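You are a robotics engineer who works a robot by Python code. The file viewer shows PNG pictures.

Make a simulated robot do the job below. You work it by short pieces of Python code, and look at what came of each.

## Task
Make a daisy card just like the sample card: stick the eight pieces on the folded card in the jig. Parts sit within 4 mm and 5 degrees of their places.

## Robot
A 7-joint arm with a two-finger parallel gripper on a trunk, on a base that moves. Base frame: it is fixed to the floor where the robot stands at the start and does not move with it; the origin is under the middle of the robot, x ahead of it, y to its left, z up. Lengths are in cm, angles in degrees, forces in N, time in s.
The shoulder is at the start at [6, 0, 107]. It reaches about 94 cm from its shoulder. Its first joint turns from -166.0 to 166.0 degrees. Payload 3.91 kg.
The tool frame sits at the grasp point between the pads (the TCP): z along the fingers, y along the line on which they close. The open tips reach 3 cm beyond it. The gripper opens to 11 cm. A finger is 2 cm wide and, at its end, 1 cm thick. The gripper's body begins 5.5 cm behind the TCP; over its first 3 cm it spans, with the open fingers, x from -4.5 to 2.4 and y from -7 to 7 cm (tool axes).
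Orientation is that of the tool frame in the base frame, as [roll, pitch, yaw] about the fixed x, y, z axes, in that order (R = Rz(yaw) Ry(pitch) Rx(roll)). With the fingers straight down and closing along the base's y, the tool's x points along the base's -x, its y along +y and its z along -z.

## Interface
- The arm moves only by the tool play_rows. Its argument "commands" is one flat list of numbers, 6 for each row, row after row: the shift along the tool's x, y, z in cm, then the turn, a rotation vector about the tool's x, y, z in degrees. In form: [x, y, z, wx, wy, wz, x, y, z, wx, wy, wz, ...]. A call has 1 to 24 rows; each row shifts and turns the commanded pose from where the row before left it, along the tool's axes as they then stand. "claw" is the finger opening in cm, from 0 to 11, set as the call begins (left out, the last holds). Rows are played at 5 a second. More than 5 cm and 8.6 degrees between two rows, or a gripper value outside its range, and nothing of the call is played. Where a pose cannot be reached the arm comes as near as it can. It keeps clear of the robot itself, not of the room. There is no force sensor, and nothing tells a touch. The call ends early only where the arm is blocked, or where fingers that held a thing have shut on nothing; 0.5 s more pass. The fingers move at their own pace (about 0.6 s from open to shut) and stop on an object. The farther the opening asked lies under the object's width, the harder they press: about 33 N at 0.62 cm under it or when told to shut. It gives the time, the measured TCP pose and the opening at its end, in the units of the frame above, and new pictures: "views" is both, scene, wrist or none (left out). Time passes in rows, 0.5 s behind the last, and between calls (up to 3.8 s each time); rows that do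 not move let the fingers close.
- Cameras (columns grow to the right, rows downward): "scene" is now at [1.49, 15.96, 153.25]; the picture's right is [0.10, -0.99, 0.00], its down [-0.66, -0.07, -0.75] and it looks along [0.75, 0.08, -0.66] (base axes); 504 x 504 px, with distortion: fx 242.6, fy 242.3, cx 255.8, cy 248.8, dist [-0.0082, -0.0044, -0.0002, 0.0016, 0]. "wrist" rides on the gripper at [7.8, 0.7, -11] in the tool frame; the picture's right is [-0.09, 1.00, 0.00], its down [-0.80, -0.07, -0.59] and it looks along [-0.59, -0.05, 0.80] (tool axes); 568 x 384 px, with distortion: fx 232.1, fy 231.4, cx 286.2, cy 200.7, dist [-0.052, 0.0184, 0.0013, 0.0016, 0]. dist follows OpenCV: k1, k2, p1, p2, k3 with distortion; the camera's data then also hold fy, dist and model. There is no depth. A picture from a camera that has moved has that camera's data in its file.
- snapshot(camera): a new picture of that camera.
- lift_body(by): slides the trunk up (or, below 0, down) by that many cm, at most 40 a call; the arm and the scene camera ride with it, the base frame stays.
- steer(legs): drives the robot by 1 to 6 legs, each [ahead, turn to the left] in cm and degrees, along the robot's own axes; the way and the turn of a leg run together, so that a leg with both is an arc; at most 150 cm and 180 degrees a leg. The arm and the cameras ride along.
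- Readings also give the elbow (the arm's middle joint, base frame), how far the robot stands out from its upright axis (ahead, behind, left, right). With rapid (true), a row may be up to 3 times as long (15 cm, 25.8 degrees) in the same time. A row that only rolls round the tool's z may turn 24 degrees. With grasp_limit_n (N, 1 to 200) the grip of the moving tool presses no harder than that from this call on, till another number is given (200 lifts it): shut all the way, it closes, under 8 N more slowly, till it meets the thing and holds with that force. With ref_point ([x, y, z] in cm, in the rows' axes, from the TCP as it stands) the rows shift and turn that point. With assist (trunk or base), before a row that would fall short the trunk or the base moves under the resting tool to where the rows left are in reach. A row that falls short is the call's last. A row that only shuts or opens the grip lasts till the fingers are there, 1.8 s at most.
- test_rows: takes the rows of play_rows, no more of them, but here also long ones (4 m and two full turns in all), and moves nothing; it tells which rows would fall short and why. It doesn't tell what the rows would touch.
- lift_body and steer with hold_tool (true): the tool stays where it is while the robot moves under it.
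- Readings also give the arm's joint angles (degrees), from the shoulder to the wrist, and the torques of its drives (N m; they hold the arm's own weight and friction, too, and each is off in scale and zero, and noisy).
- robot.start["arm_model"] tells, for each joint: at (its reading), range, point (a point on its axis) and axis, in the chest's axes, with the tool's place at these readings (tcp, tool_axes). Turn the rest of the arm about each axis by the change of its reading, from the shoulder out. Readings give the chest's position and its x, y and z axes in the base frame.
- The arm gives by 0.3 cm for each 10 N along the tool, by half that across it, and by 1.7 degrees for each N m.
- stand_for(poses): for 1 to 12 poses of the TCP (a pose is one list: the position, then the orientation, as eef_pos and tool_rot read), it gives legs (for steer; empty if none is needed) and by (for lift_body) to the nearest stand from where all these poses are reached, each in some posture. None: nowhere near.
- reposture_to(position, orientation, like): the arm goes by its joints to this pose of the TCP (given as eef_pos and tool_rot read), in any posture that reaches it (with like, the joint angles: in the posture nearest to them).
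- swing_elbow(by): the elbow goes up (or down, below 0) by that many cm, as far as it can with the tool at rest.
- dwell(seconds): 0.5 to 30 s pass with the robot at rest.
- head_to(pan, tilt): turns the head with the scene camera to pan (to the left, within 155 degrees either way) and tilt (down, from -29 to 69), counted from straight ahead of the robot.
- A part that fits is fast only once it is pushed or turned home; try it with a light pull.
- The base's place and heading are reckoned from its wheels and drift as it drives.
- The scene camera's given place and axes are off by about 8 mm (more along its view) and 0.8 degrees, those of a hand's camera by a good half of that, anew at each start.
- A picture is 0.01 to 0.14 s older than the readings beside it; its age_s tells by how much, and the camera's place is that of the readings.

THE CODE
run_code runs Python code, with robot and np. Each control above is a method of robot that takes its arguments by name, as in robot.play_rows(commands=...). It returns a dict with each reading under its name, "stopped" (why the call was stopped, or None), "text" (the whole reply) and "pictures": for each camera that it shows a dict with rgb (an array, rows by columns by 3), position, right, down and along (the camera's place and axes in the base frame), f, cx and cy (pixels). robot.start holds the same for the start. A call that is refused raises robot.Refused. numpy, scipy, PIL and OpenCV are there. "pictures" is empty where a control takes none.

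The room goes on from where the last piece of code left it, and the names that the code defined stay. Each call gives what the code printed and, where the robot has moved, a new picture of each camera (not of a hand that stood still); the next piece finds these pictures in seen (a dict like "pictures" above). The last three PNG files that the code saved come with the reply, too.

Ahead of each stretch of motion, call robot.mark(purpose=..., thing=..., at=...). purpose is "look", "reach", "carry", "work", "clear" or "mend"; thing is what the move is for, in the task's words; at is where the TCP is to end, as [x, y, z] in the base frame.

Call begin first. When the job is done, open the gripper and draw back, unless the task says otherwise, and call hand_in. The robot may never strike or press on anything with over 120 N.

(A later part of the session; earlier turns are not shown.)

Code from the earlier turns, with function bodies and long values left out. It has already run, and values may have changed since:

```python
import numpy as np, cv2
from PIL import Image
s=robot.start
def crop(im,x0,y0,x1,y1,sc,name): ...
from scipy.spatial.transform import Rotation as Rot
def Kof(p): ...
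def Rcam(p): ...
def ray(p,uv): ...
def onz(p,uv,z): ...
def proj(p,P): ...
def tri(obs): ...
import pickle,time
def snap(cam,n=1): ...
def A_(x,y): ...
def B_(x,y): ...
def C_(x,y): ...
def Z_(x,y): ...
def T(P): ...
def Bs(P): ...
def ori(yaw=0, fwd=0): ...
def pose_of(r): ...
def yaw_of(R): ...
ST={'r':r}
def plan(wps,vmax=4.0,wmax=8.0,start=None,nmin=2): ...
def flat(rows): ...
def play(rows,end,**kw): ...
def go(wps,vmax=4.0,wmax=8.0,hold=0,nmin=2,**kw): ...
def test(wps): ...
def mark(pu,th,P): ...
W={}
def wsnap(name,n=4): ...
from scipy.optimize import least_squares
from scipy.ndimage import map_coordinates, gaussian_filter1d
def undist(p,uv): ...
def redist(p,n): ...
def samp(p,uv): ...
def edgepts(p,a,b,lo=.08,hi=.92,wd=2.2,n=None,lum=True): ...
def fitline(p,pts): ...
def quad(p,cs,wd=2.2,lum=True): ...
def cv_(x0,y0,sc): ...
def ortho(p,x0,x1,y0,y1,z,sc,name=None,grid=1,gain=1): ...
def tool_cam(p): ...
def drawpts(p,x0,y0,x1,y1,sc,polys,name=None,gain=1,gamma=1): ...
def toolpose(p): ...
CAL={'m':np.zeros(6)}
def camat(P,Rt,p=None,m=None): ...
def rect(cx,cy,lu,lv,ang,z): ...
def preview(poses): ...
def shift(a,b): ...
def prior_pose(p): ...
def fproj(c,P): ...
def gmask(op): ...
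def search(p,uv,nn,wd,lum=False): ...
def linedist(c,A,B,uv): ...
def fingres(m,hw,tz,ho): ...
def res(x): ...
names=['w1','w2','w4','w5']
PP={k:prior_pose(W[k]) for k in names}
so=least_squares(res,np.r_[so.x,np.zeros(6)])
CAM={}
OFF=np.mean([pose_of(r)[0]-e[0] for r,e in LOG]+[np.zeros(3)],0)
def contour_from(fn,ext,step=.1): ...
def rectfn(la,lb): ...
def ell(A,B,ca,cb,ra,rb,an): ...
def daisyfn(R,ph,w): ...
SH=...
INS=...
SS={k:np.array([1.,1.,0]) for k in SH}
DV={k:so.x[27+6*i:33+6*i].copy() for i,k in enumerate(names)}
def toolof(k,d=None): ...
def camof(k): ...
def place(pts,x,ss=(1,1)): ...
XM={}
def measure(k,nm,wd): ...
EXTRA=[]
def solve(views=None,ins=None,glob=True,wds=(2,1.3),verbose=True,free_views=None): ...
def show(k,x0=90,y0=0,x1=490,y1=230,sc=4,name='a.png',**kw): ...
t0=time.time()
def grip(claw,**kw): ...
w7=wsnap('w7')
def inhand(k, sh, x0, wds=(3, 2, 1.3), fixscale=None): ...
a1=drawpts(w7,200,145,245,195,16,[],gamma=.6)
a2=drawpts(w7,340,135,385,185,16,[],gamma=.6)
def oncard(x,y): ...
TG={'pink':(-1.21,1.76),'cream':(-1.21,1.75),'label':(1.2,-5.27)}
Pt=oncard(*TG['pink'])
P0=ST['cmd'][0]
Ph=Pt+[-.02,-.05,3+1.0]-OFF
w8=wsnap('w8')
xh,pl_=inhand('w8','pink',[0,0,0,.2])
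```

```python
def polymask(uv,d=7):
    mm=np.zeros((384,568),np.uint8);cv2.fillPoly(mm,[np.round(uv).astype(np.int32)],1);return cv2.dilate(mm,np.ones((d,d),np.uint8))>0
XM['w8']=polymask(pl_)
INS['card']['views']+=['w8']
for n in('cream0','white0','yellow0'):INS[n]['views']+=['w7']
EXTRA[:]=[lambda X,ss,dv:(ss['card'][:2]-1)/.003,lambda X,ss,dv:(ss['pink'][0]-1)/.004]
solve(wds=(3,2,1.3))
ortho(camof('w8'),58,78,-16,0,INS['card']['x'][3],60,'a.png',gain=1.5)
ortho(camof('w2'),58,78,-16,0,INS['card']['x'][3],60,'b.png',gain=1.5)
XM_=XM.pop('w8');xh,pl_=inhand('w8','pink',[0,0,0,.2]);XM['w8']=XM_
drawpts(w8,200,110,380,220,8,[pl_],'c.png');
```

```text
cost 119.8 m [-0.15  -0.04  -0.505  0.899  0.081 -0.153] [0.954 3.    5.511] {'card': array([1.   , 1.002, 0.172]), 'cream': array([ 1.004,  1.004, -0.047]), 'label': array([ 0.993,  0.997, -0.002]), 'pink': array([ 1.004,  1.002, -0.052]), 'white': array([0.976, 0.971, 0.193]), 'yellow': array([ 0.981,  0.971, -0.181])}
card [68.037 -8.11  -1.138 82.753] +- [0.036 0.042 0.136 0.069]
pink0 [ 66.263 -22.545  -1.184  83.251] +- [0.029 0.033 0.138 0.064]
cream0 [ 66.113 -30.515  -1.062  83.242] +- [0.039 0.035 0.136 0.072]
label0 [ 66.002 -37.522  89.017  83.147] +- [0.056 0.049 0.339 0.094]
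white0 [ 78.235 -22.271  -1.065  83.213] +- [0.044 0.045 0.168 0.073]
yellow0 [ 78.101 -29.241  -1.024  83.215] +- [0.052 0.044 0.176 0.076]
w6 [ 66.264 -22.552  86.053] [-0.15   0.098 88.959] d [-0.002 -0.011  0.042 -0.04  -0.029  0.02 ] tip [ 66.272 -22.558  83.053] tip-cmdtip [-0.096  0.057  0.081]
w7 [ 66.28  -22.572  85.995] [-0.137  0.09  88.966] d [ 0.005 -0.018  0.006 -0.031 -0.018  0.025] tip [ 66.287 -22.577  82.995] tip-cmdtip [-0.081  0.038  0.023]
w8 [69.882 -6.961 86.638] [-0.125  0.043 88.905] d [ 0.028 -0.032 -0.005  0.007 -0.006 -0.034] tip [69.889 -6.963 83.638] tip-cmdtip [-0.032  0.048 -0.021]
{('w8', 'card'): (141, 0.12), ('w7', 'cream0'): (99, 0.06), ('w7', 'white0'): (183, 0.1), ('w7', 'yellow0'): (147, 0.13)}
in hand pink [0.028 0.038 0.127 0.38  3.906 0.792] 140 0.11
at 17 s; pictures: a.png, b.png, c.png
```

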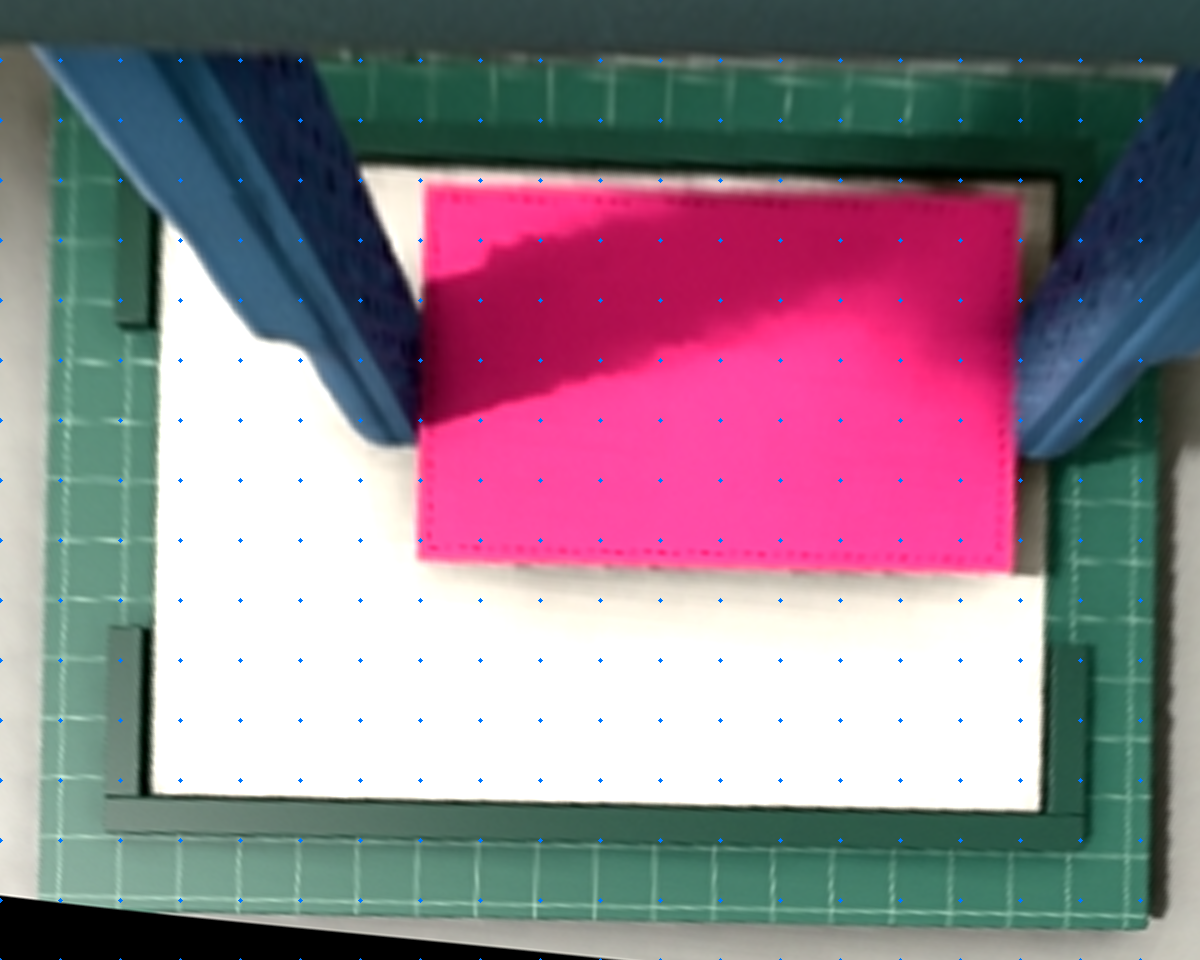

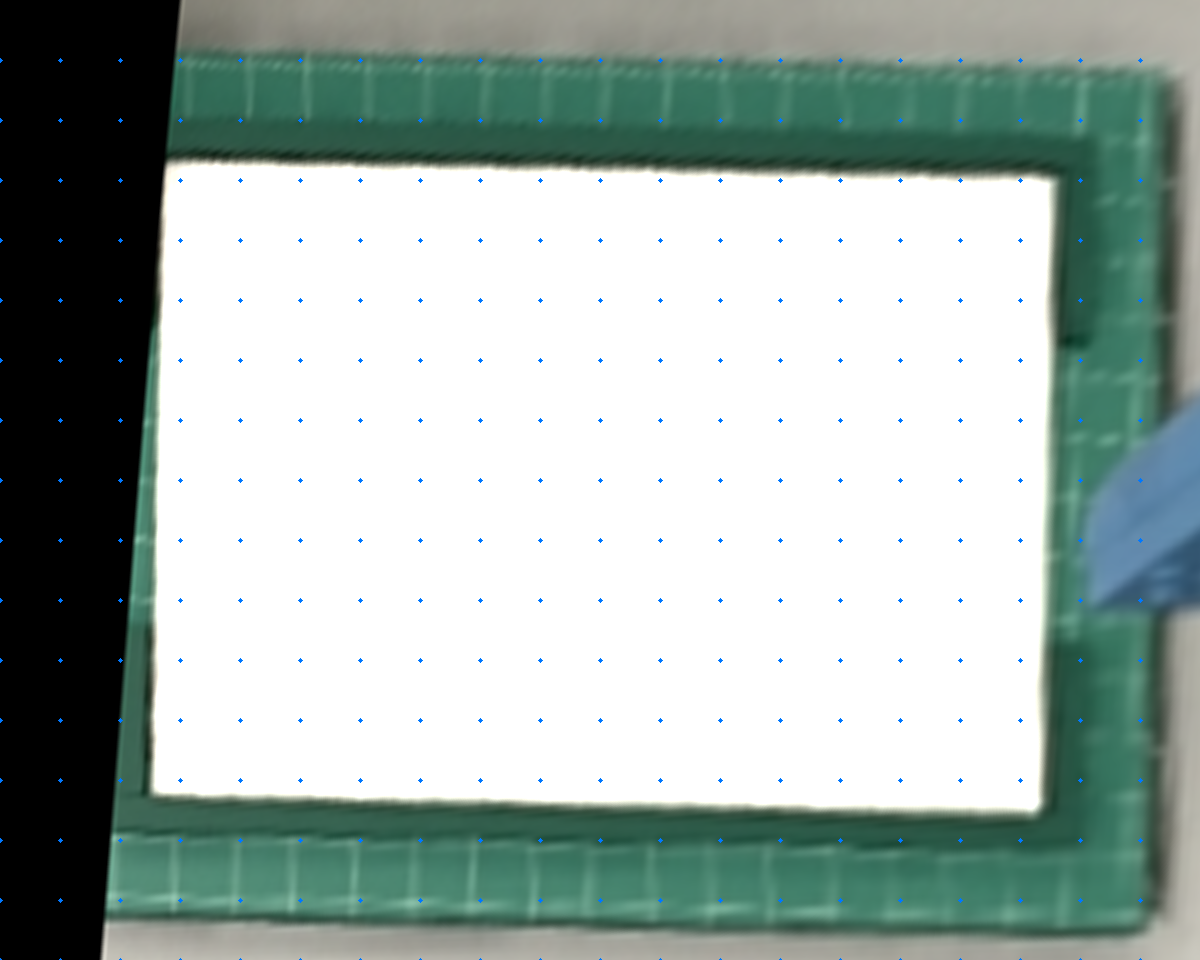

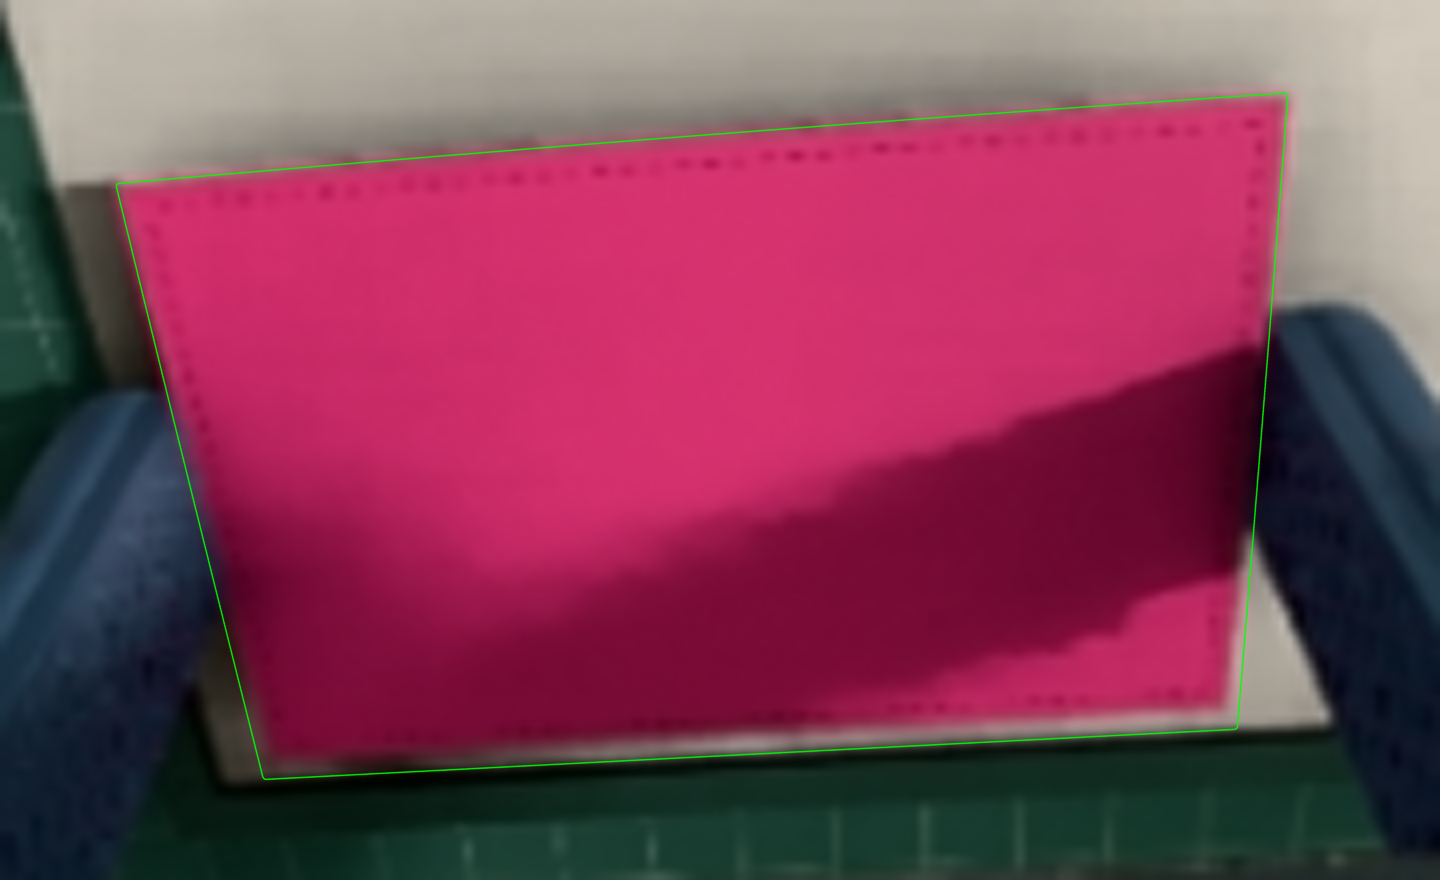

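```python
XM.pop('w8');xh,pl_=inhand('w8','pink',[0.02,0.04,-.3,.23],wds=(1.2,1.2));XM['w8']=polymask(pl_,3)
solve(wds=(1.3,))
def held_world(k,xh):
    P,Rt=toolof(k);Rr=Rt@ori(90).T
    return P+Rr@(np.array([xh[0],xh[1],xh[3]])-[0,0,3]),yaw_of(Rt)[2]-90+xh[2],(P+3*Rt[:,2])[2]
Hc,Ha,tz=held_world('w8',xh);Pt=oncard(*TG['pink']);print(Hc,Ha,tz,Pt)
d=np.r_[(Pt-Hc)[:2],Pt[2]+.05-tz];print(d,INS['card']['x'][2]-Ha)
assert np.abs(d[:2]).max()<.3 and -1.1<d[2]<-.6
r=go([(ST['cmd'][0]+d,ori(88.9+INS['card']['x'][2]-Ha))],vmax=1)
w9=wsnap('w9');x9,pl9=inhand('w9','pink',xh[:4],wds=(1.2,1.2));XM['w9']=polymask(pl9,3)
INS['card']['views']+=['w9'];solve(views=['w9'],ins=[],glob=False);print(held_world('w9',x9))
crop(w9['rgb'],90,0,490,230,4,'a.png')
```

```text
in hand pink [ 0.022  0.039 -0.123  0.234  0.557  0.093] 146 0.13
cost 120.8 m [-0.142 -0.025 -0.51   0.94   0.064 -0.119] [0.955 3.    5.515] {'card': array([1.   , 1.   , 0.186]), 'cream': array([ 1.004,  1.004, -0.039]), 'label': array([ 0.994,  0.998, -0.005]), 'pink': array([ 1.004,  1.002, -0.054]), 'white': array([0.977, 0.971, 0.196]), 'yellow': array([ 0.981,  0.971, -0.179])}
card [68.05  -8.115 -1.173 82.742] +- [0.036 0.042 0.136 0.069]
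pink0 [ 66.265 -22.551  -1.215  83.252] +- [0.029 0.033 0.137 0.064]
cream0 [ 66.11  -30.524  -1.096  83.247] +- [0.039 0.035 0.135 0.072]
label0 [ 65.992 -37.53   88.933  83.166] +- [0.056 0.049 0.337 0.094]
white0 [ 78.238 -22.286  -1.087  83.224] +- [0.044 0.044 0.168 0.072]
yellow0 [ 78.1   -29.257  -1.059  83.223] +- [0.052 0.043 0.174 0.076]
w6 [ 66.266 -22.557  86.05 ] [-0.144  0.107 88.956] d [-0.    -0.016  0.039 -0.049 -0.023  0.017] tip [ 66.274 -22.563  83.05 ] tip-cmdtip [-0.094  0.052  0.078]
w7 [ 66.281 -22.577  85.992] [-0.132  0.095 88.964] d [ 0.007 -0.023  0.004 -0.036 -0.013  0.022] tip [ 66.288 -22.582  82.992] tip-cmdtip [-0.08   0.032  0.021]
w8 [69.887 -6.961 86.652] [-0.185 -0.02  88.919] d [ 0.033 -0.032  0.009  0.069 -0.067 -0.02 ] tip [69.897 -6.96  83.652] tip-cmdtip [-0.024  0.051 -0.006]
{('w8', 'card'): (197, 0.11), ('w7', 'cream0'): (99, 0.06), ('w7', 'white0'): (183, 0.11), ('w7', 'yellow0'): (147, 0.13)}
[69.919 -6.921 83.886] -1.2043220189228974 83.65212118882447 [69.834 -6.942 82.742]
[-0.084 -0.02  -0.86 ] 0.030847279424622842
t 17.7 rows 3 stop None P [69.807 -6.927 85.91 ] err [-0.03   0.104  0.111] rot [-0.1  0.2 89.1] rerr [-0.202 -0.097  0.169] open 9.12
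   q [14.3, 33.1, 15.2, 124.9, -20.8, 24.1, -71.2] tau [-0.38, -12.84, 1.05, -2.78, 0.14, 0.06, 0.1] chest [23.95, 1.75, 107.03]
in hand pink [0.029 0.037 0.008 0.236 0.341 0.54 ] 152 0.14
w9 [69.857 -7.046 85.958] [-0.136  0.07  88.953] d [ 0.059 -0.084  0.089  0.024 -0.061 -0.038] tip [69.864 -7.05  82.958] tip-cmdtip [ 0.028 -0.019  0.159]
{('w9', 'card'): (194, 0.09)}
(array([69.893, -7.013, 83.194]), np.float64(-1.0394401967302493), np.float64(82.95766794423326))
at 18 s; pictures: scene, wrist, a.png
```

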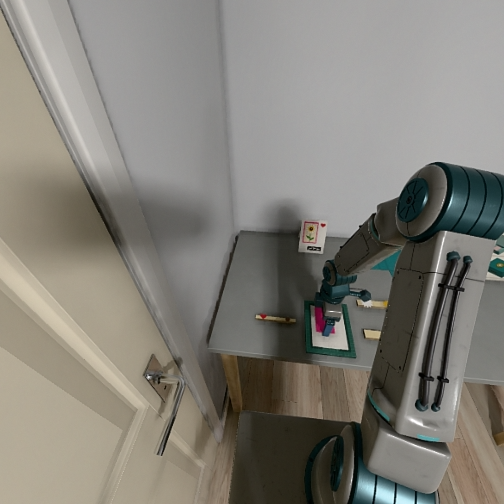

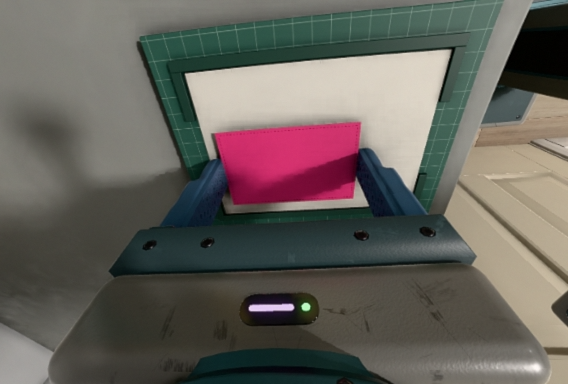

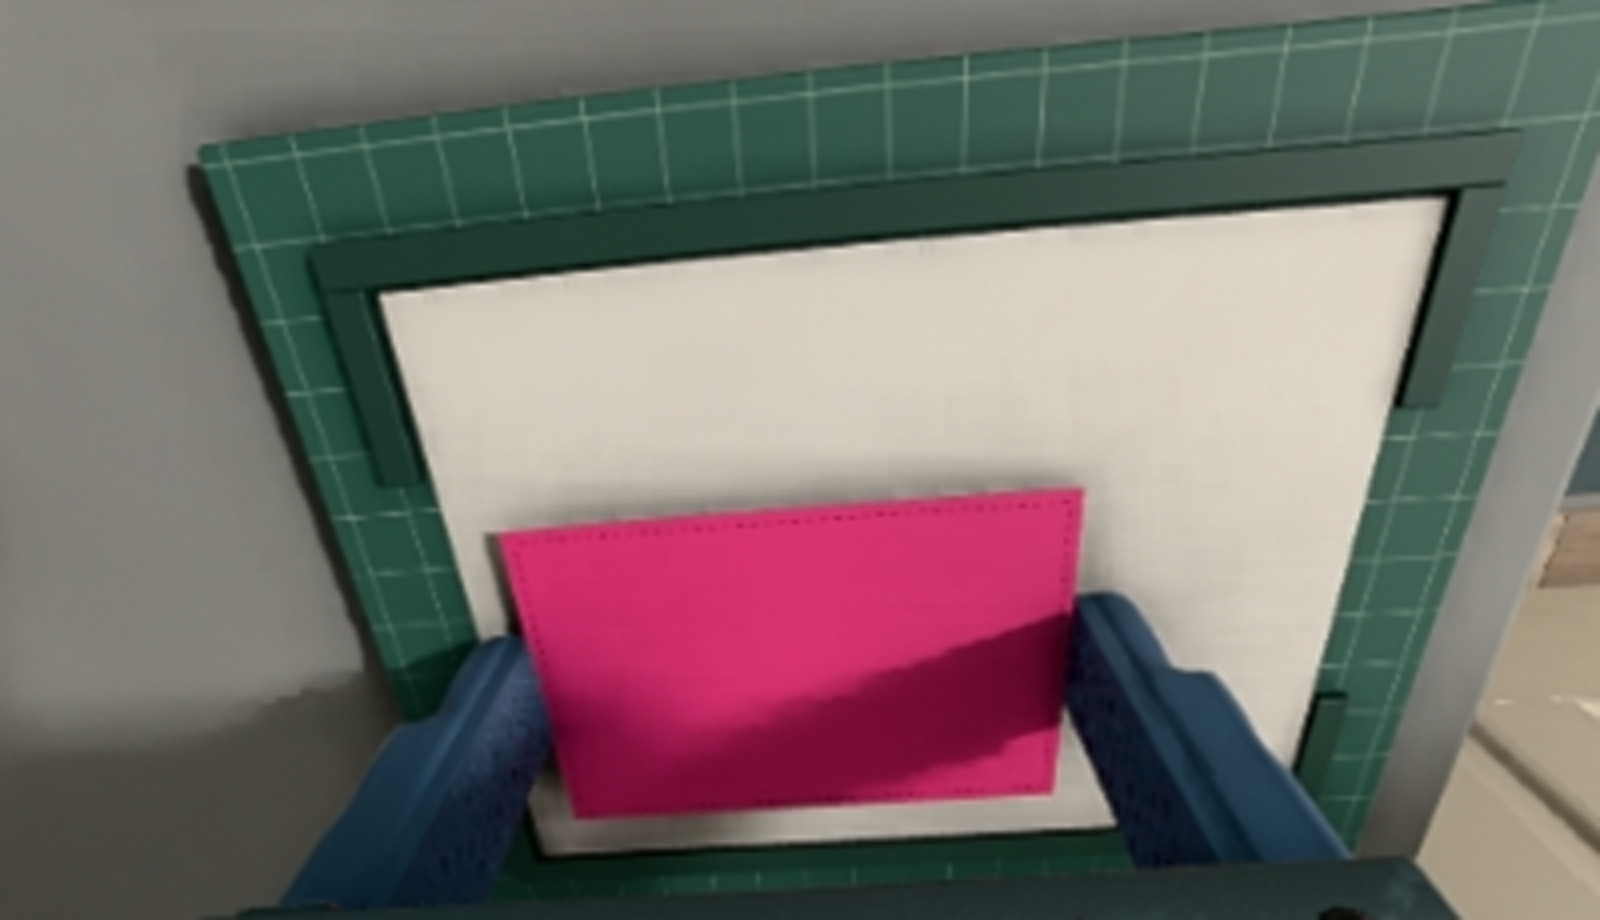

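```python
r['contact']=True
P0,Rc=ST['cmd']
mark("clear","the pink mat piece",P0+[0,0,1.0])
rows,end=plan([(P0+[0,0,1.0],Rc)],vmax=1)
r=play(np.r_[np.zeros((1,6)),rows],end,claw=9.8)
w10=wsnap('w10')
INS['card']['views']+=['w10'];INS['pink1']=dict(sh='pink',x=np.r_[69.89,-7.01,-1.1,82.8],views=['w10'],layer=1)
solve(views=['w10'],ins=['pink1'],glob=False,wds=(2,2,1.3))
def rel(n):
    x=INS[n]['x'];c=INS['card']['x'];a=np.radians(c[2]);d=x[:2]-c[:2]
    A=d@[np.cos(a),np.sin(a)];B=d@[-np.sin(a),np.cos(a)];t=TG[INS[n]['sh']]
    print(n,'err mm: right %.1f up %.1f  turn %.1f  height %.1f'%(10*(-B-t[0]),10*(A-t[1]),x[2]-c[2],10*(x[3]-c[3])))
rel('pink1');show('w10');
```

```text
t 19.1 rows 4 stop None P [69.867 -6.842 86.88 ] err [0.03  0.189 0.081] rot [-0.1  0.2 89.1] rerr [-0.202 -0.097  0.169] open 9.81
   q [15.0, 31.8, 16.0, 124.9, -20.2, 25.5, -71.8] tau [0.02, -13.6, 0.97, -3.62, 0.07, 0.07, 0.06] chest [23.96, 1.75, 107.02]
pink1 [ 69.796 -15.692  -0.237  83.521] +- [ 62.586 881.806 133.559   1.339]
w10 [69.893 -7.052 86.883] [-0.138  0.146 89.025] d [ 0.086 -0.137  0.028 -0.044 -0.074  0.026] tip [69.9   -7.06  83.883] tip-cmdtip [ 0.064 -0.029  0.084]
{('w10', 'card'): (149, 0.1), ('w10', 'pink1'): (10, 0.13)}
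pink1 err mm: right 87.5 up 1.4  turn 0.9  height 7.8
at 19 s; pictures: scene, wrist, a.png
```

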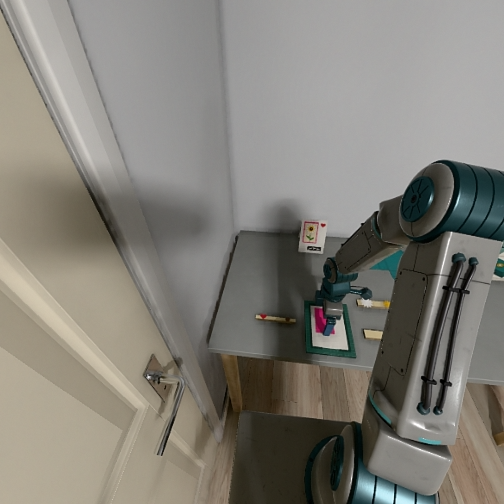

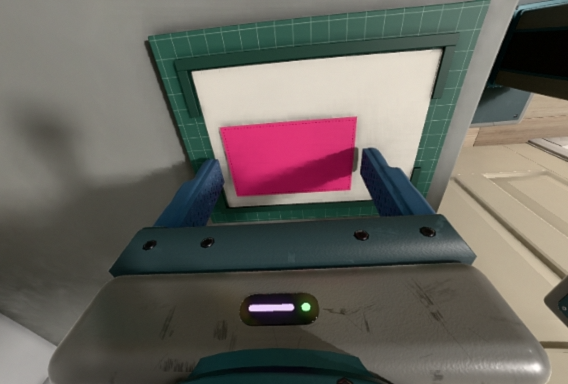

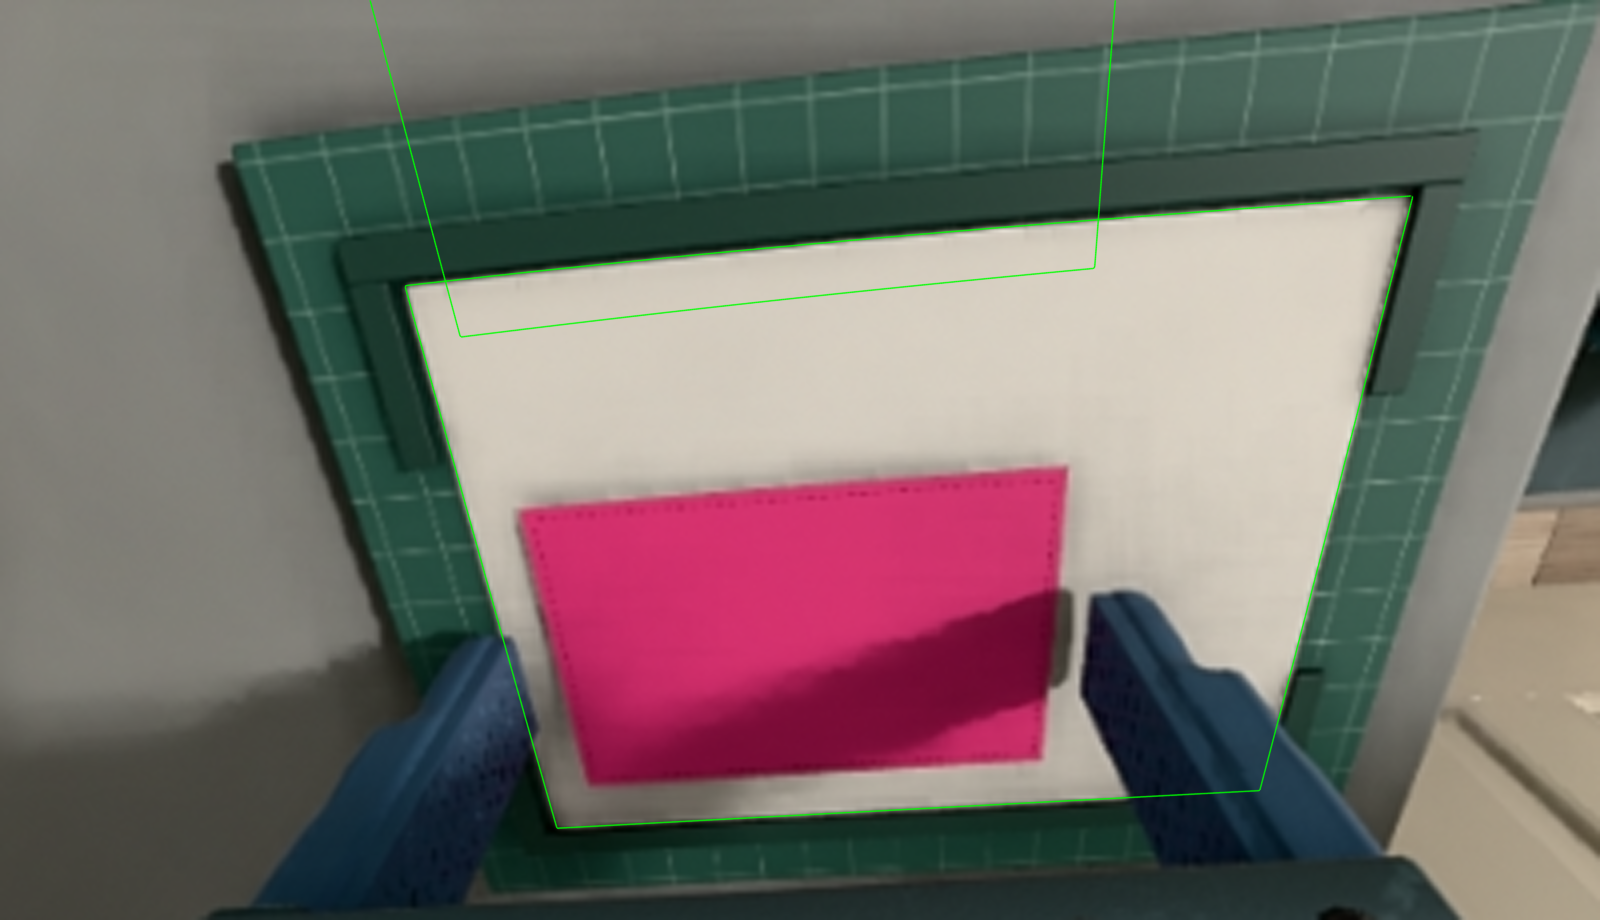

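```python
def score_img(p,sh):
    im=p['f32']+8;s_=im.sum(-1);r_,g_,b_=[im[...,i]/s_ for i in range(3)]
    if sh=='pink':return np.clip((r_-g_-.1)/.2,0,1)
    if sh=='heart':return np.clip((r_-g_-.15)/.25,0,1)
    if sh=='yellow':return np.clip((g_-b_-.14)/.15,0,1)
    if sh=='stem':return np.clip((g_-r_)/.12,0,1)
    if sh=='label':return np.clip((330-s_)/200,0,1)
    if sh=='dot':return np.clip((r_-g_-.09)/.1,0,1)*np.clip((380-s_)/150,0,1)
    if sh=='white':return np.clip((.09-(r_-b_))/.05,0,1)*np.clip(s_/500,0,1)
    if sh=='cream':return np.clip((g_-b_+.02)/.07,0,1)*np.clip(s_/500,0,1)
def coarse(k,n,rg=.6,ar=6):
    I=INS[n];pts,nr,_=SH[I['sh']];c=camof(k);S=score_img(W[k],I['sh']);ss=SS[I['sh']];best=(-9,None)
    def val(x):
        a=fproj(c,place(pts-.07*nr,x,ss));b=fproj(c,place(pts+.07*nr,x,ss))
        return (map_coordinates(S,a.T[::-1],order=1)-map_coordinates(S,b.T[::-1],order=1)).mean()
    for da in np.arange(-ar,ar+.1,2):
        for dx in np.arange(-rg,rg+.01,.075):
            for dy in np.arange(-rg,rg+.01,.075):
                x=I['x']+[dx,dy,da,0];v=val(x)
                if v>best[0]:best=(v,x)
    print('coarse',n,round(best[0],2),best[1]-I['x']);I['x']=best[1]
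EXTRA.append(lambda X,ss,dv:np.concatenate([(X[n]-INS[n]['x'])/[.5,.5,5,.5] for n in INS]))
INS['pink1']['x']=np.r_[69.89,-7.01,-1.1,82.8];coarse('w10','pink1')
solve(views=['w10'],ins=['pink1'],glob=False,wds=(2,1.3));rel('pink1')
solve();rel('pink1');show('w10');
ortho(camof('w10'),58,78,-16,0,INS['card']['x'][3],60,'b.png',gain=1.15);
```

```text
coarse pink1 0.78 [0.    0.075 0.    0.   ]
pink1 [69.896 -7.002 -1.124 82.935] +- [0.013 0.015 0.138 0.031]
w10 [69.894 -7.063 86.889] [-0.155  0.143 88.978] d [ 0.086 -0.148  0.034 -0.042 -0.091 -0.022] tip [69.901 -7.071 83.89 ] tip-cmdtip [ 0.065 -0.04   0.091]
{('w10', 'card'): (200, 0.09), ('w10', 'pink1'): (176, 0.1)}
pink1 err mm: right 0.6 up 0.6  turn 0.0  height 1.9
cost 134.9 m [-0.132 -0.031 -0.525  0.947  0.061 -0.168] [0.956 3.    5.52 ] {'card': array([1.001, 1.   , 0.23 ]), 'cream': array([ 1.005,  1.005, -0.037]), 'label': array([ 0.994,  0.998, -0.002]), 'pink': array([ 1.005,  1.004, -0.049]), 'white': array([0.978, 0.972, 0.194]), 'yellow': array([ 0.982,  0.972, -0.177])}
card [68.035 -8.076 -1.084 82.724] +- [0.027 0.035 0.114 0.06 ]
pink0 [ 66.266 -22.532  -1.151  83.242] +- [0.028 0.029 0.126 0.06 ]
cream0 [ 66.119 -30.513  -1.036  83.237] +- [0.037 0.033 0.123 0.068]
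label0 [ 66.008 -37.522  89.023  83.162] +- [0.053 0.048 0.332 0.09 ]
white0 [ 78.252 -22.253  -1.03   83.214] +- [0.041 0.038 0.159 0.068]
yellow0 [ 78.121 -29.232  -0.996  83.213] +- [0.05  0.039 0.165 0.072]
pink1 [69.883 -6.953 -1.043 82.913] +- [0.03  0.04  0.173 0.066]
w8 [69.872 -6.911 86.632] [-0.175 -0.006 88.945] d [ 0.012  0.011 -0.014  0.054 -0.057  0.006] tip [69.881 -6.911 83.632] tip-cmdtip [-0.04   0.1   -0.026]
w9 [69.838 -6.994 85.938] [-0.173  0.137 88.983] d [ 0.    -0.026  0.035  0.033 -0.032 -0.051] tip [69.847 -7.001 82.939] tip-cmdtip [0.01 0.03 0.14]
w10 [69.879 -7.014 86.868] [-0.144  0.143 89.001] d [ 0.071 -0.099  0.012 -0.041 -0.08   0.002] tip [69.886 -7.022 83.868] tip-cmdtip [0.049 0.009 0.069]
{('w9', 'card'): (194, 0.07), ('w10', 'card'): (201, 0.06), ('w10', 'pink1'): (180, 0.1)}
pink1 err mm: right 0.5 up 0.7  turn 0.0  height 1.9
at 19 s; pictures: a.png, b.png
```

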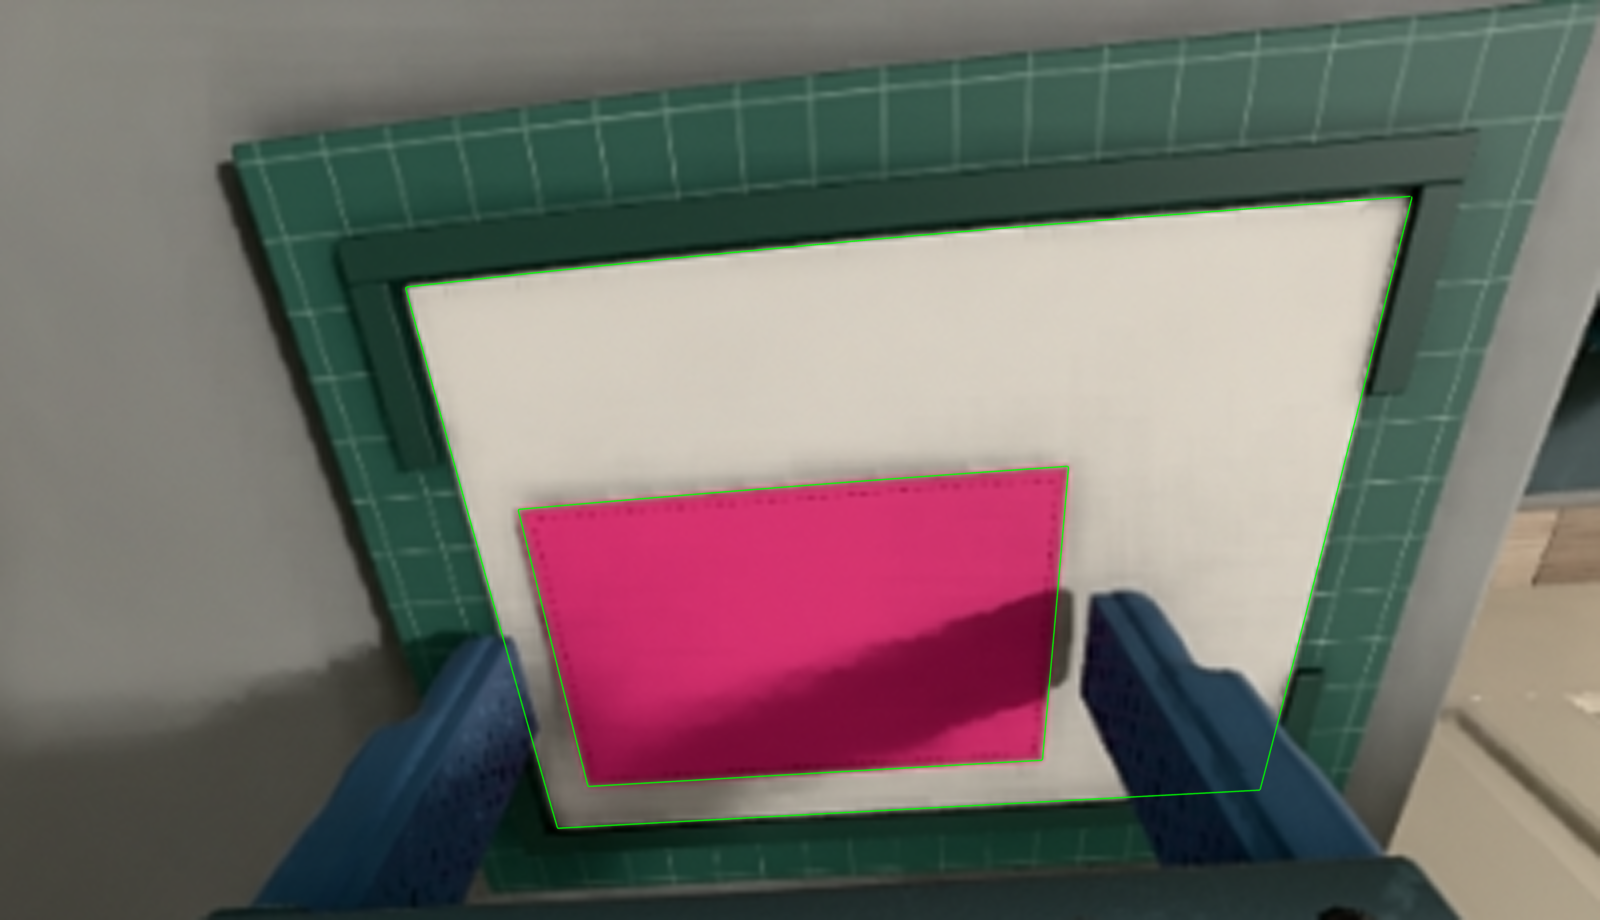

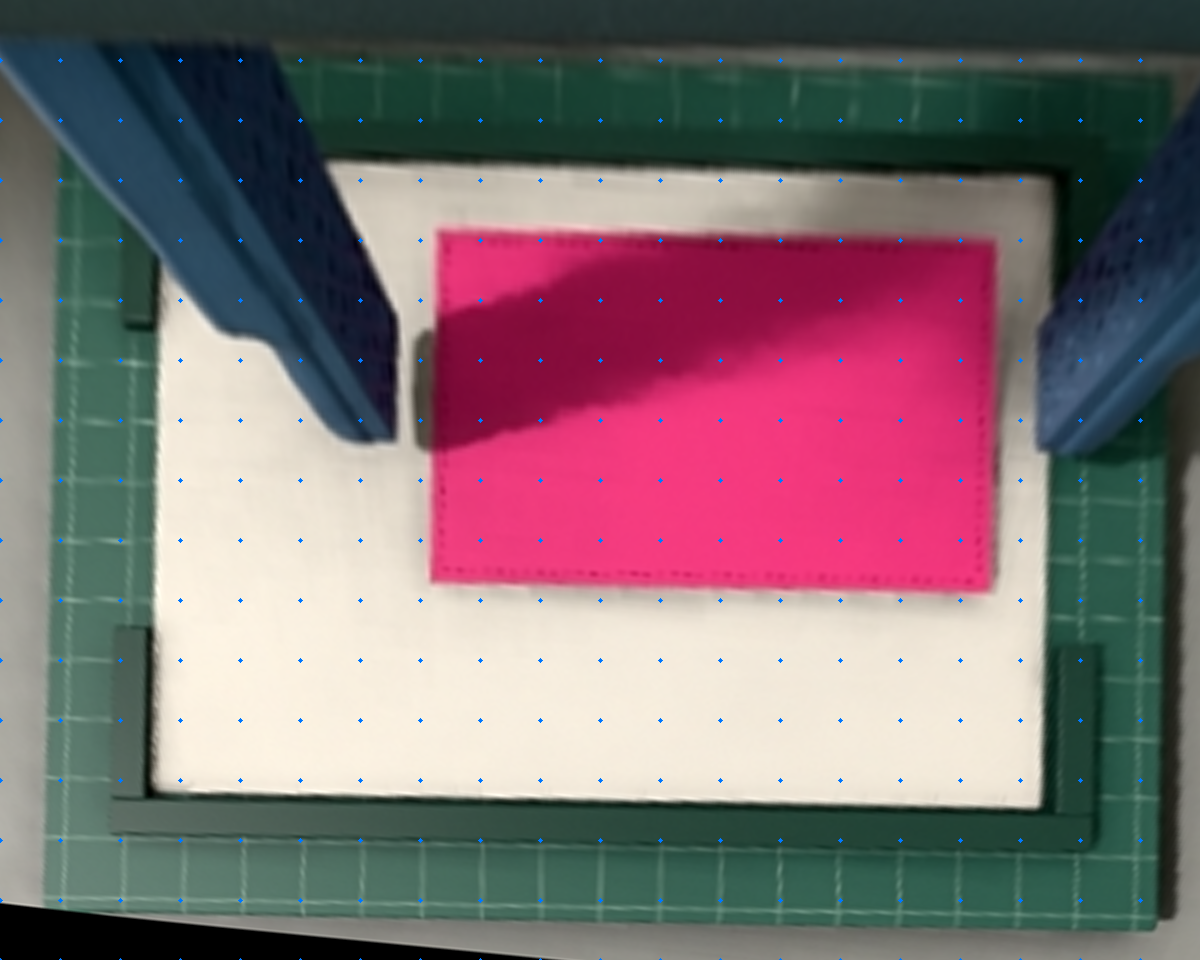

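```python
TIPZ=3.23
def zrows(dzs): return np.array([[0,0,d,0,0,0] for d in dzs],float)
def press(ztop,thing,depth=.55,nclose=5,xy=None,claw=0,hold=3):
    P0,Rc=ST['cmd'];zc=ztop+TIPZ-.03;P1=P0.copy();P1[2]=zc+.22
    if xy is not None:P1[:2]=xy
    P2=P1.copy();P2[2]=zc-depth
    assert P0[2]>zc+.2
    mark("work",thing,[P2[0],P2[1],zc])
    rows=np.r_[np.tile(np.r_[Rc.T@(P1-P0)/nclose,0,0,0],(nclose,1)),np.tile(np.r_[Rc.T@(P2-P1)/3,0,0,0],(3,1)),np.zeros((hold,6))]
    t0=np.array(ST['r']['joint torques'])
    r=play(rows,(P2,Rc),claw=claw,grasp_limit_n=20);r['contact']=True
    print('force est',force(r,t0));return r
AM=s['arm_model']
def fk(q):
    Rr=np.eye(3);t=np.zeros(3);ax=[];pt=[]
    for i in range(7):
        a=Rr@np.array(AM['axis'][i]);p=Rr@np.array(AM['point'][i])+t;ax.append(a);pt.append(p)
        D=Rot.from_rotvec(a*np.radians(q[i]-AM['at'][i])).as_matrix();Rr=D@Rr;t=D@(t-p)+p
    return Rr@np.array(AM['tcp'])+t,np.array(ax),np.array(pt)
def force(r,t0):
    P,ax,pt=fk(r['joint angles']);J=np.cross(ax,P-[0,0,3]-pt)/100;w=1/np.array([.3,.3,.2,.2,.06,.08,.04])
    return -np.linalg.lstsq(J*w[:,None],(np.array(r['joint torques'])-t0)*w,rcond=None)[0].round(1)
print('touch before',force(w9['r'],np.array(w8['r']['joint torques'])))
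r=press(82.9,"the pink mat piece")
w11=wsnap('w11')
INS['card']['views']+=['w11'];INS['pinkP']=dict(sh='pink',x=INS['pink1']['x'].copy(),views=['w11'],layer=1)
solve(views=['w11'],ins=['pinkP'],glob=False,wds=(2,1.3));rel('pinkP');show('w11');
```

```text
touch before [ 0.  -0.5  3.3]
t 24.7 rows 11 stop None P [69.768 -7.009 86.1  ] err [-0.068  0.021  0.55 ] rot [-0.1  0.2 89.1] rerr [-0.202 -0.097  0.169] open 0.06
   q [14.4, 32.9, 15.3, 124.9, -20.9, 24.4, -71.2] tau [0.06, -8.73, 0.33, -1.83, 0.04, -0.27, 0.04] chest [23.82, 1.67, 106.97]
force est [-1.3 -0.  13.5]
pinkP [69.884 -6.951 -1.062 82.882] +- [0.011 0.012 0.129 0.028]
w11 [69.834 -7.022 86.14 ] [-0.175  0.192 88.982] d [ 0.055 -0.003  0.019  0.002 -0.029 -0.086] tip [69.843 -7.033 83.14 ] tip-cmdtip [ 0.006 -0.002  0.59 ]
{('w11', 'card'): (209, 0.07), ('w11', 'pinkP'): (130, 0.09)}
pinkP err mm: right 0.5 up 0.7  turn 0.0  height 1.6
at 25 s; pictures: scene, wrist, a.png
```

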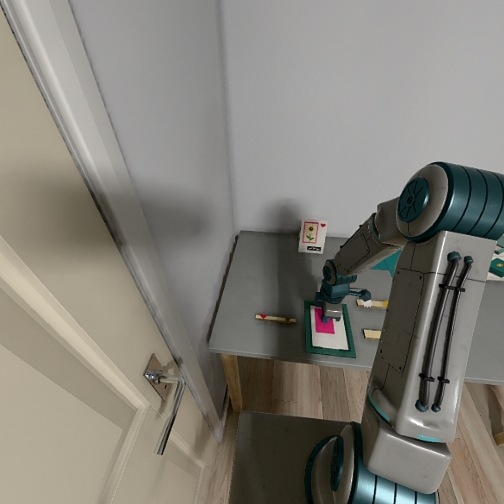

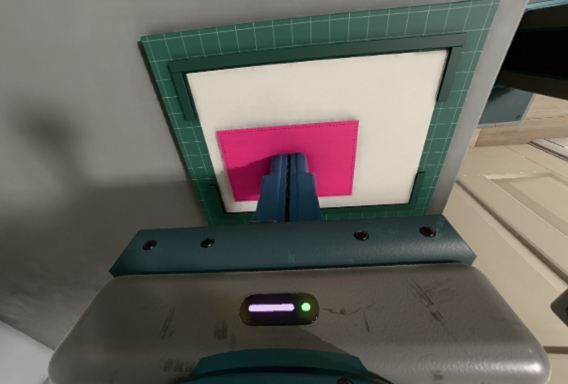

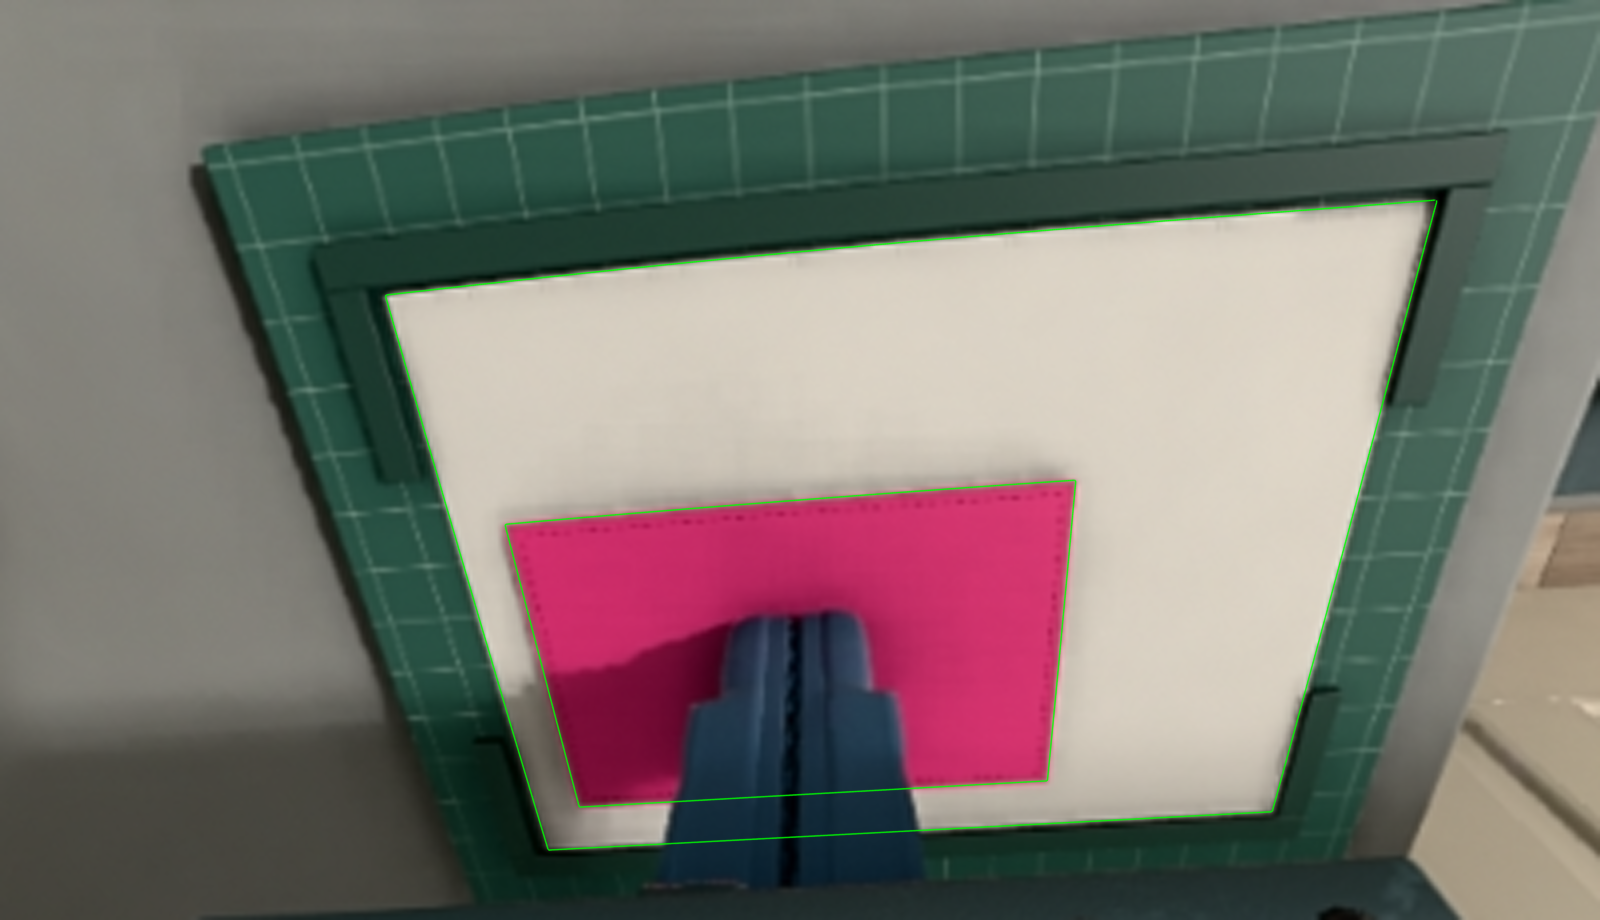

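```python
import inspect
P0,Rc=ST['cmd'];xy=P0[:2]+[.03,.03]
mark("work","the pink mat piece",[xy[0],xy[1],86.0])
r=go([(np.r_[xy,86.7],Rc)],vmax=1.5)
rows=np.r_[np.zeros((3,6)),zrows([.25,.3,.2])]
r=play(rows,(np.r_[xy,85.95],Rc),claw=9.9)
w12=wsnap('w12')
INS['card']['views']+=['w12'];INS['pink1']['views']+=['w12'];solve(views=['w12'],ins=[],glob=False);show('w12');
```

```text
t 25.7 rows 3 stop None P [69.826 -6.776 86.73 ] err [-0.041  0.225  0.03 ] rot [-0.1  0.3 89. ] rerr [-0.302 -0.095  0.069] open 0.06
   q [14.7, 32.1, 16.0, 124.8, -20.4, 25.4, -71.4] tau [0.3, -13.59, 1.06, -4.0, 0.1, 0.12, 0.03] chest [23.77, 1.68, 107.03]
t 27.8 rows 6 stop None P [69.81  -6.981 85.97 ] err [-0.057  0.02   0.02 ] rot [-0.1  0.3 89. ] rerr [-0.302 -0.095  0.069] open 9.88
   q [14.3, 33.1, 15.3, 124.7, -20.9, 24.4, -71.1] tau [-0.08, -13.65, 0.8, -3.89, 0.02, -0.04, 0.08] chest [23.78, 1.68, 107.03]
w12 [69.969 -6.989 85.96 ] [-0.119  0.181 89.001] d [ 0.113 -0.048 -0.012 -0.029 -0.062  0.028] tip [69.975 -6.998 82.96 ] tip-cmdtip [0.109 0.003 0.01 ]
{('w12', 'card'): (198, 0.07), ('w12', 'pink1'): (163, 0.14)}
at 28 s; pictures: scene, wrist, a.png
```

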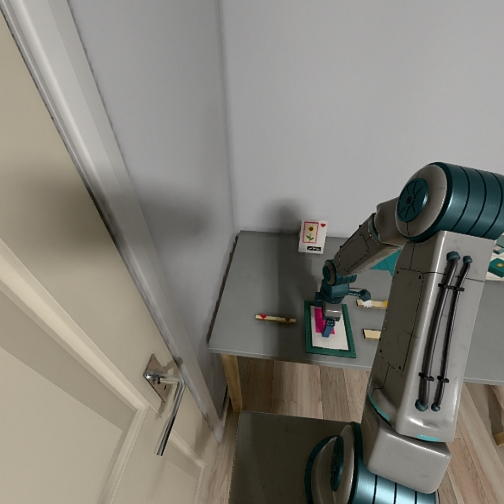

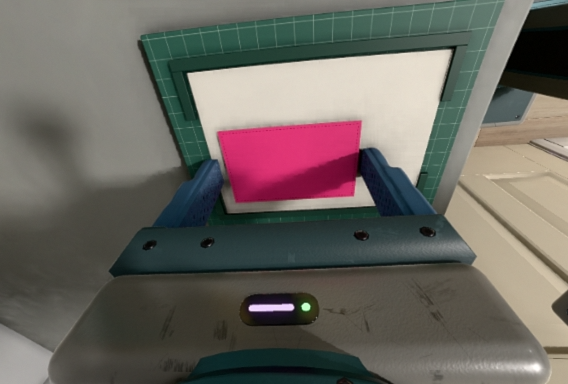

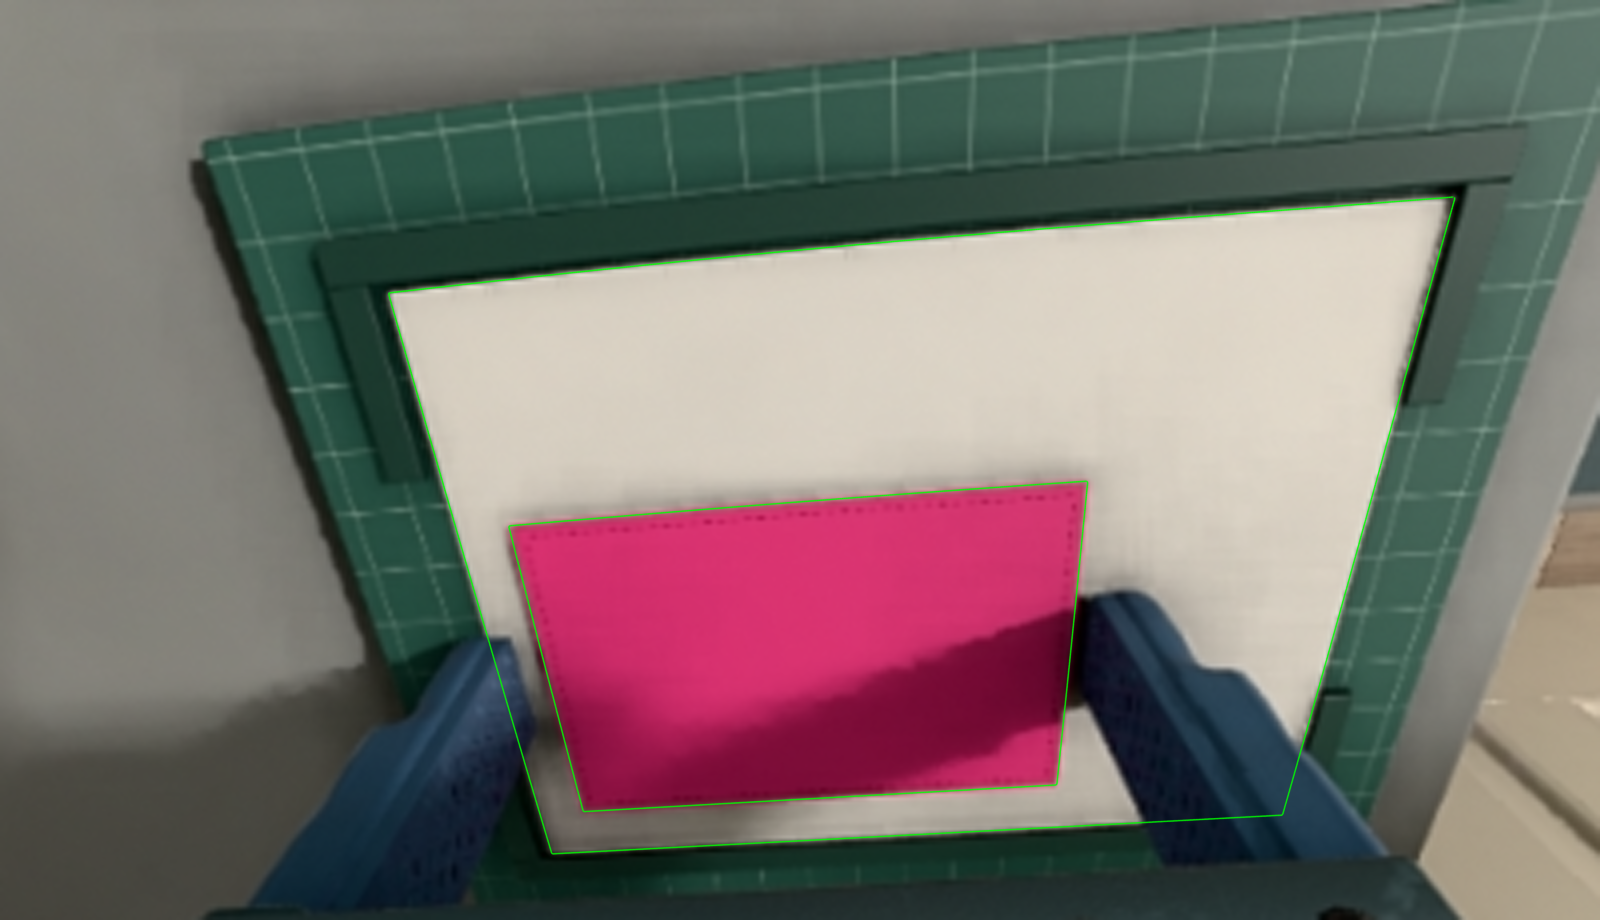

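```python
P0,Rc=ST['cmd'];P1=P0+[-.08,0,0]
r=play(np.array([np.r_[Rc.T@(P1-P0),0,0,0]]),(P1,Rc),claw=0,grasp_limit_n=2.5)
w13=wsnap('w13');t0=np.array(r['joint torques'])
if r['opening']>8.9:
    rows=zrows([0,0,.1,.1,.1]) if r['opening']>9.25 else zrows([.1,.1,.1])
    r=play(-rows,(P1+[0,0,.3],Rc));print(force(r,t0))
w14=wsnap('w14')
Image.fromarray(np.vstack([drawpts(w,150,30,480,225,4,[]) for w in(w13,w14)])).save('a.png')
def diffim(a,b,x0=150,y0=30,x1=480,y1=225,sc=4,name='b.png'):
    A=a['f32'][y0:y1,x0:x1];B=b['f32'][y0:y1,x0:x1];B=B*np.median(A/(B+1e-3))
    Image.fromarray(cv2.resize(np.clip(128+2*(B-A),0,255).astype(np.uint8),None,fx=sc,fy=sc,interpolation=cv2.INTER_CUBIC)).save(name)
diffim(w13,w14)
```

```text
t 29.2 rows 1 stop None P [69.721 -6.867 85.98 ] err [-0.065  0.134  0.03 ] rot [-0.1  0.3 89. ] rerr [-0.302 -0.095  0.069] open 9.14
   q [14.3, 33.1, 15.2, 124.9, -21.0, 24.3, -71.0] tau [0.24, -13.55, 1.0, -3.73, 0.04, 0.0, 0.04] chest [23.77, 1.68, 107.04]
t 29.9 rows 3 stop None P [69.765 -6.987 86.14 ] err [-0.021  0.014 -0.11 ] rot [-0.1  0.3 89. ] rerr [-0.302 -0.095  0.069] open 9.16
   q [14.4, 32.8, 15.4, 124.9, -20.9, 24.6, -71.1] tau [0.14, -13.82, 1.33, -3.86, 0.1, 0.1, 0.0] chest [23.77, 1.67, 107.03]
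[ 0.4 -0.5 -1.4]
at 30 s; pictures: scene, wrist, a.png, b.png
```

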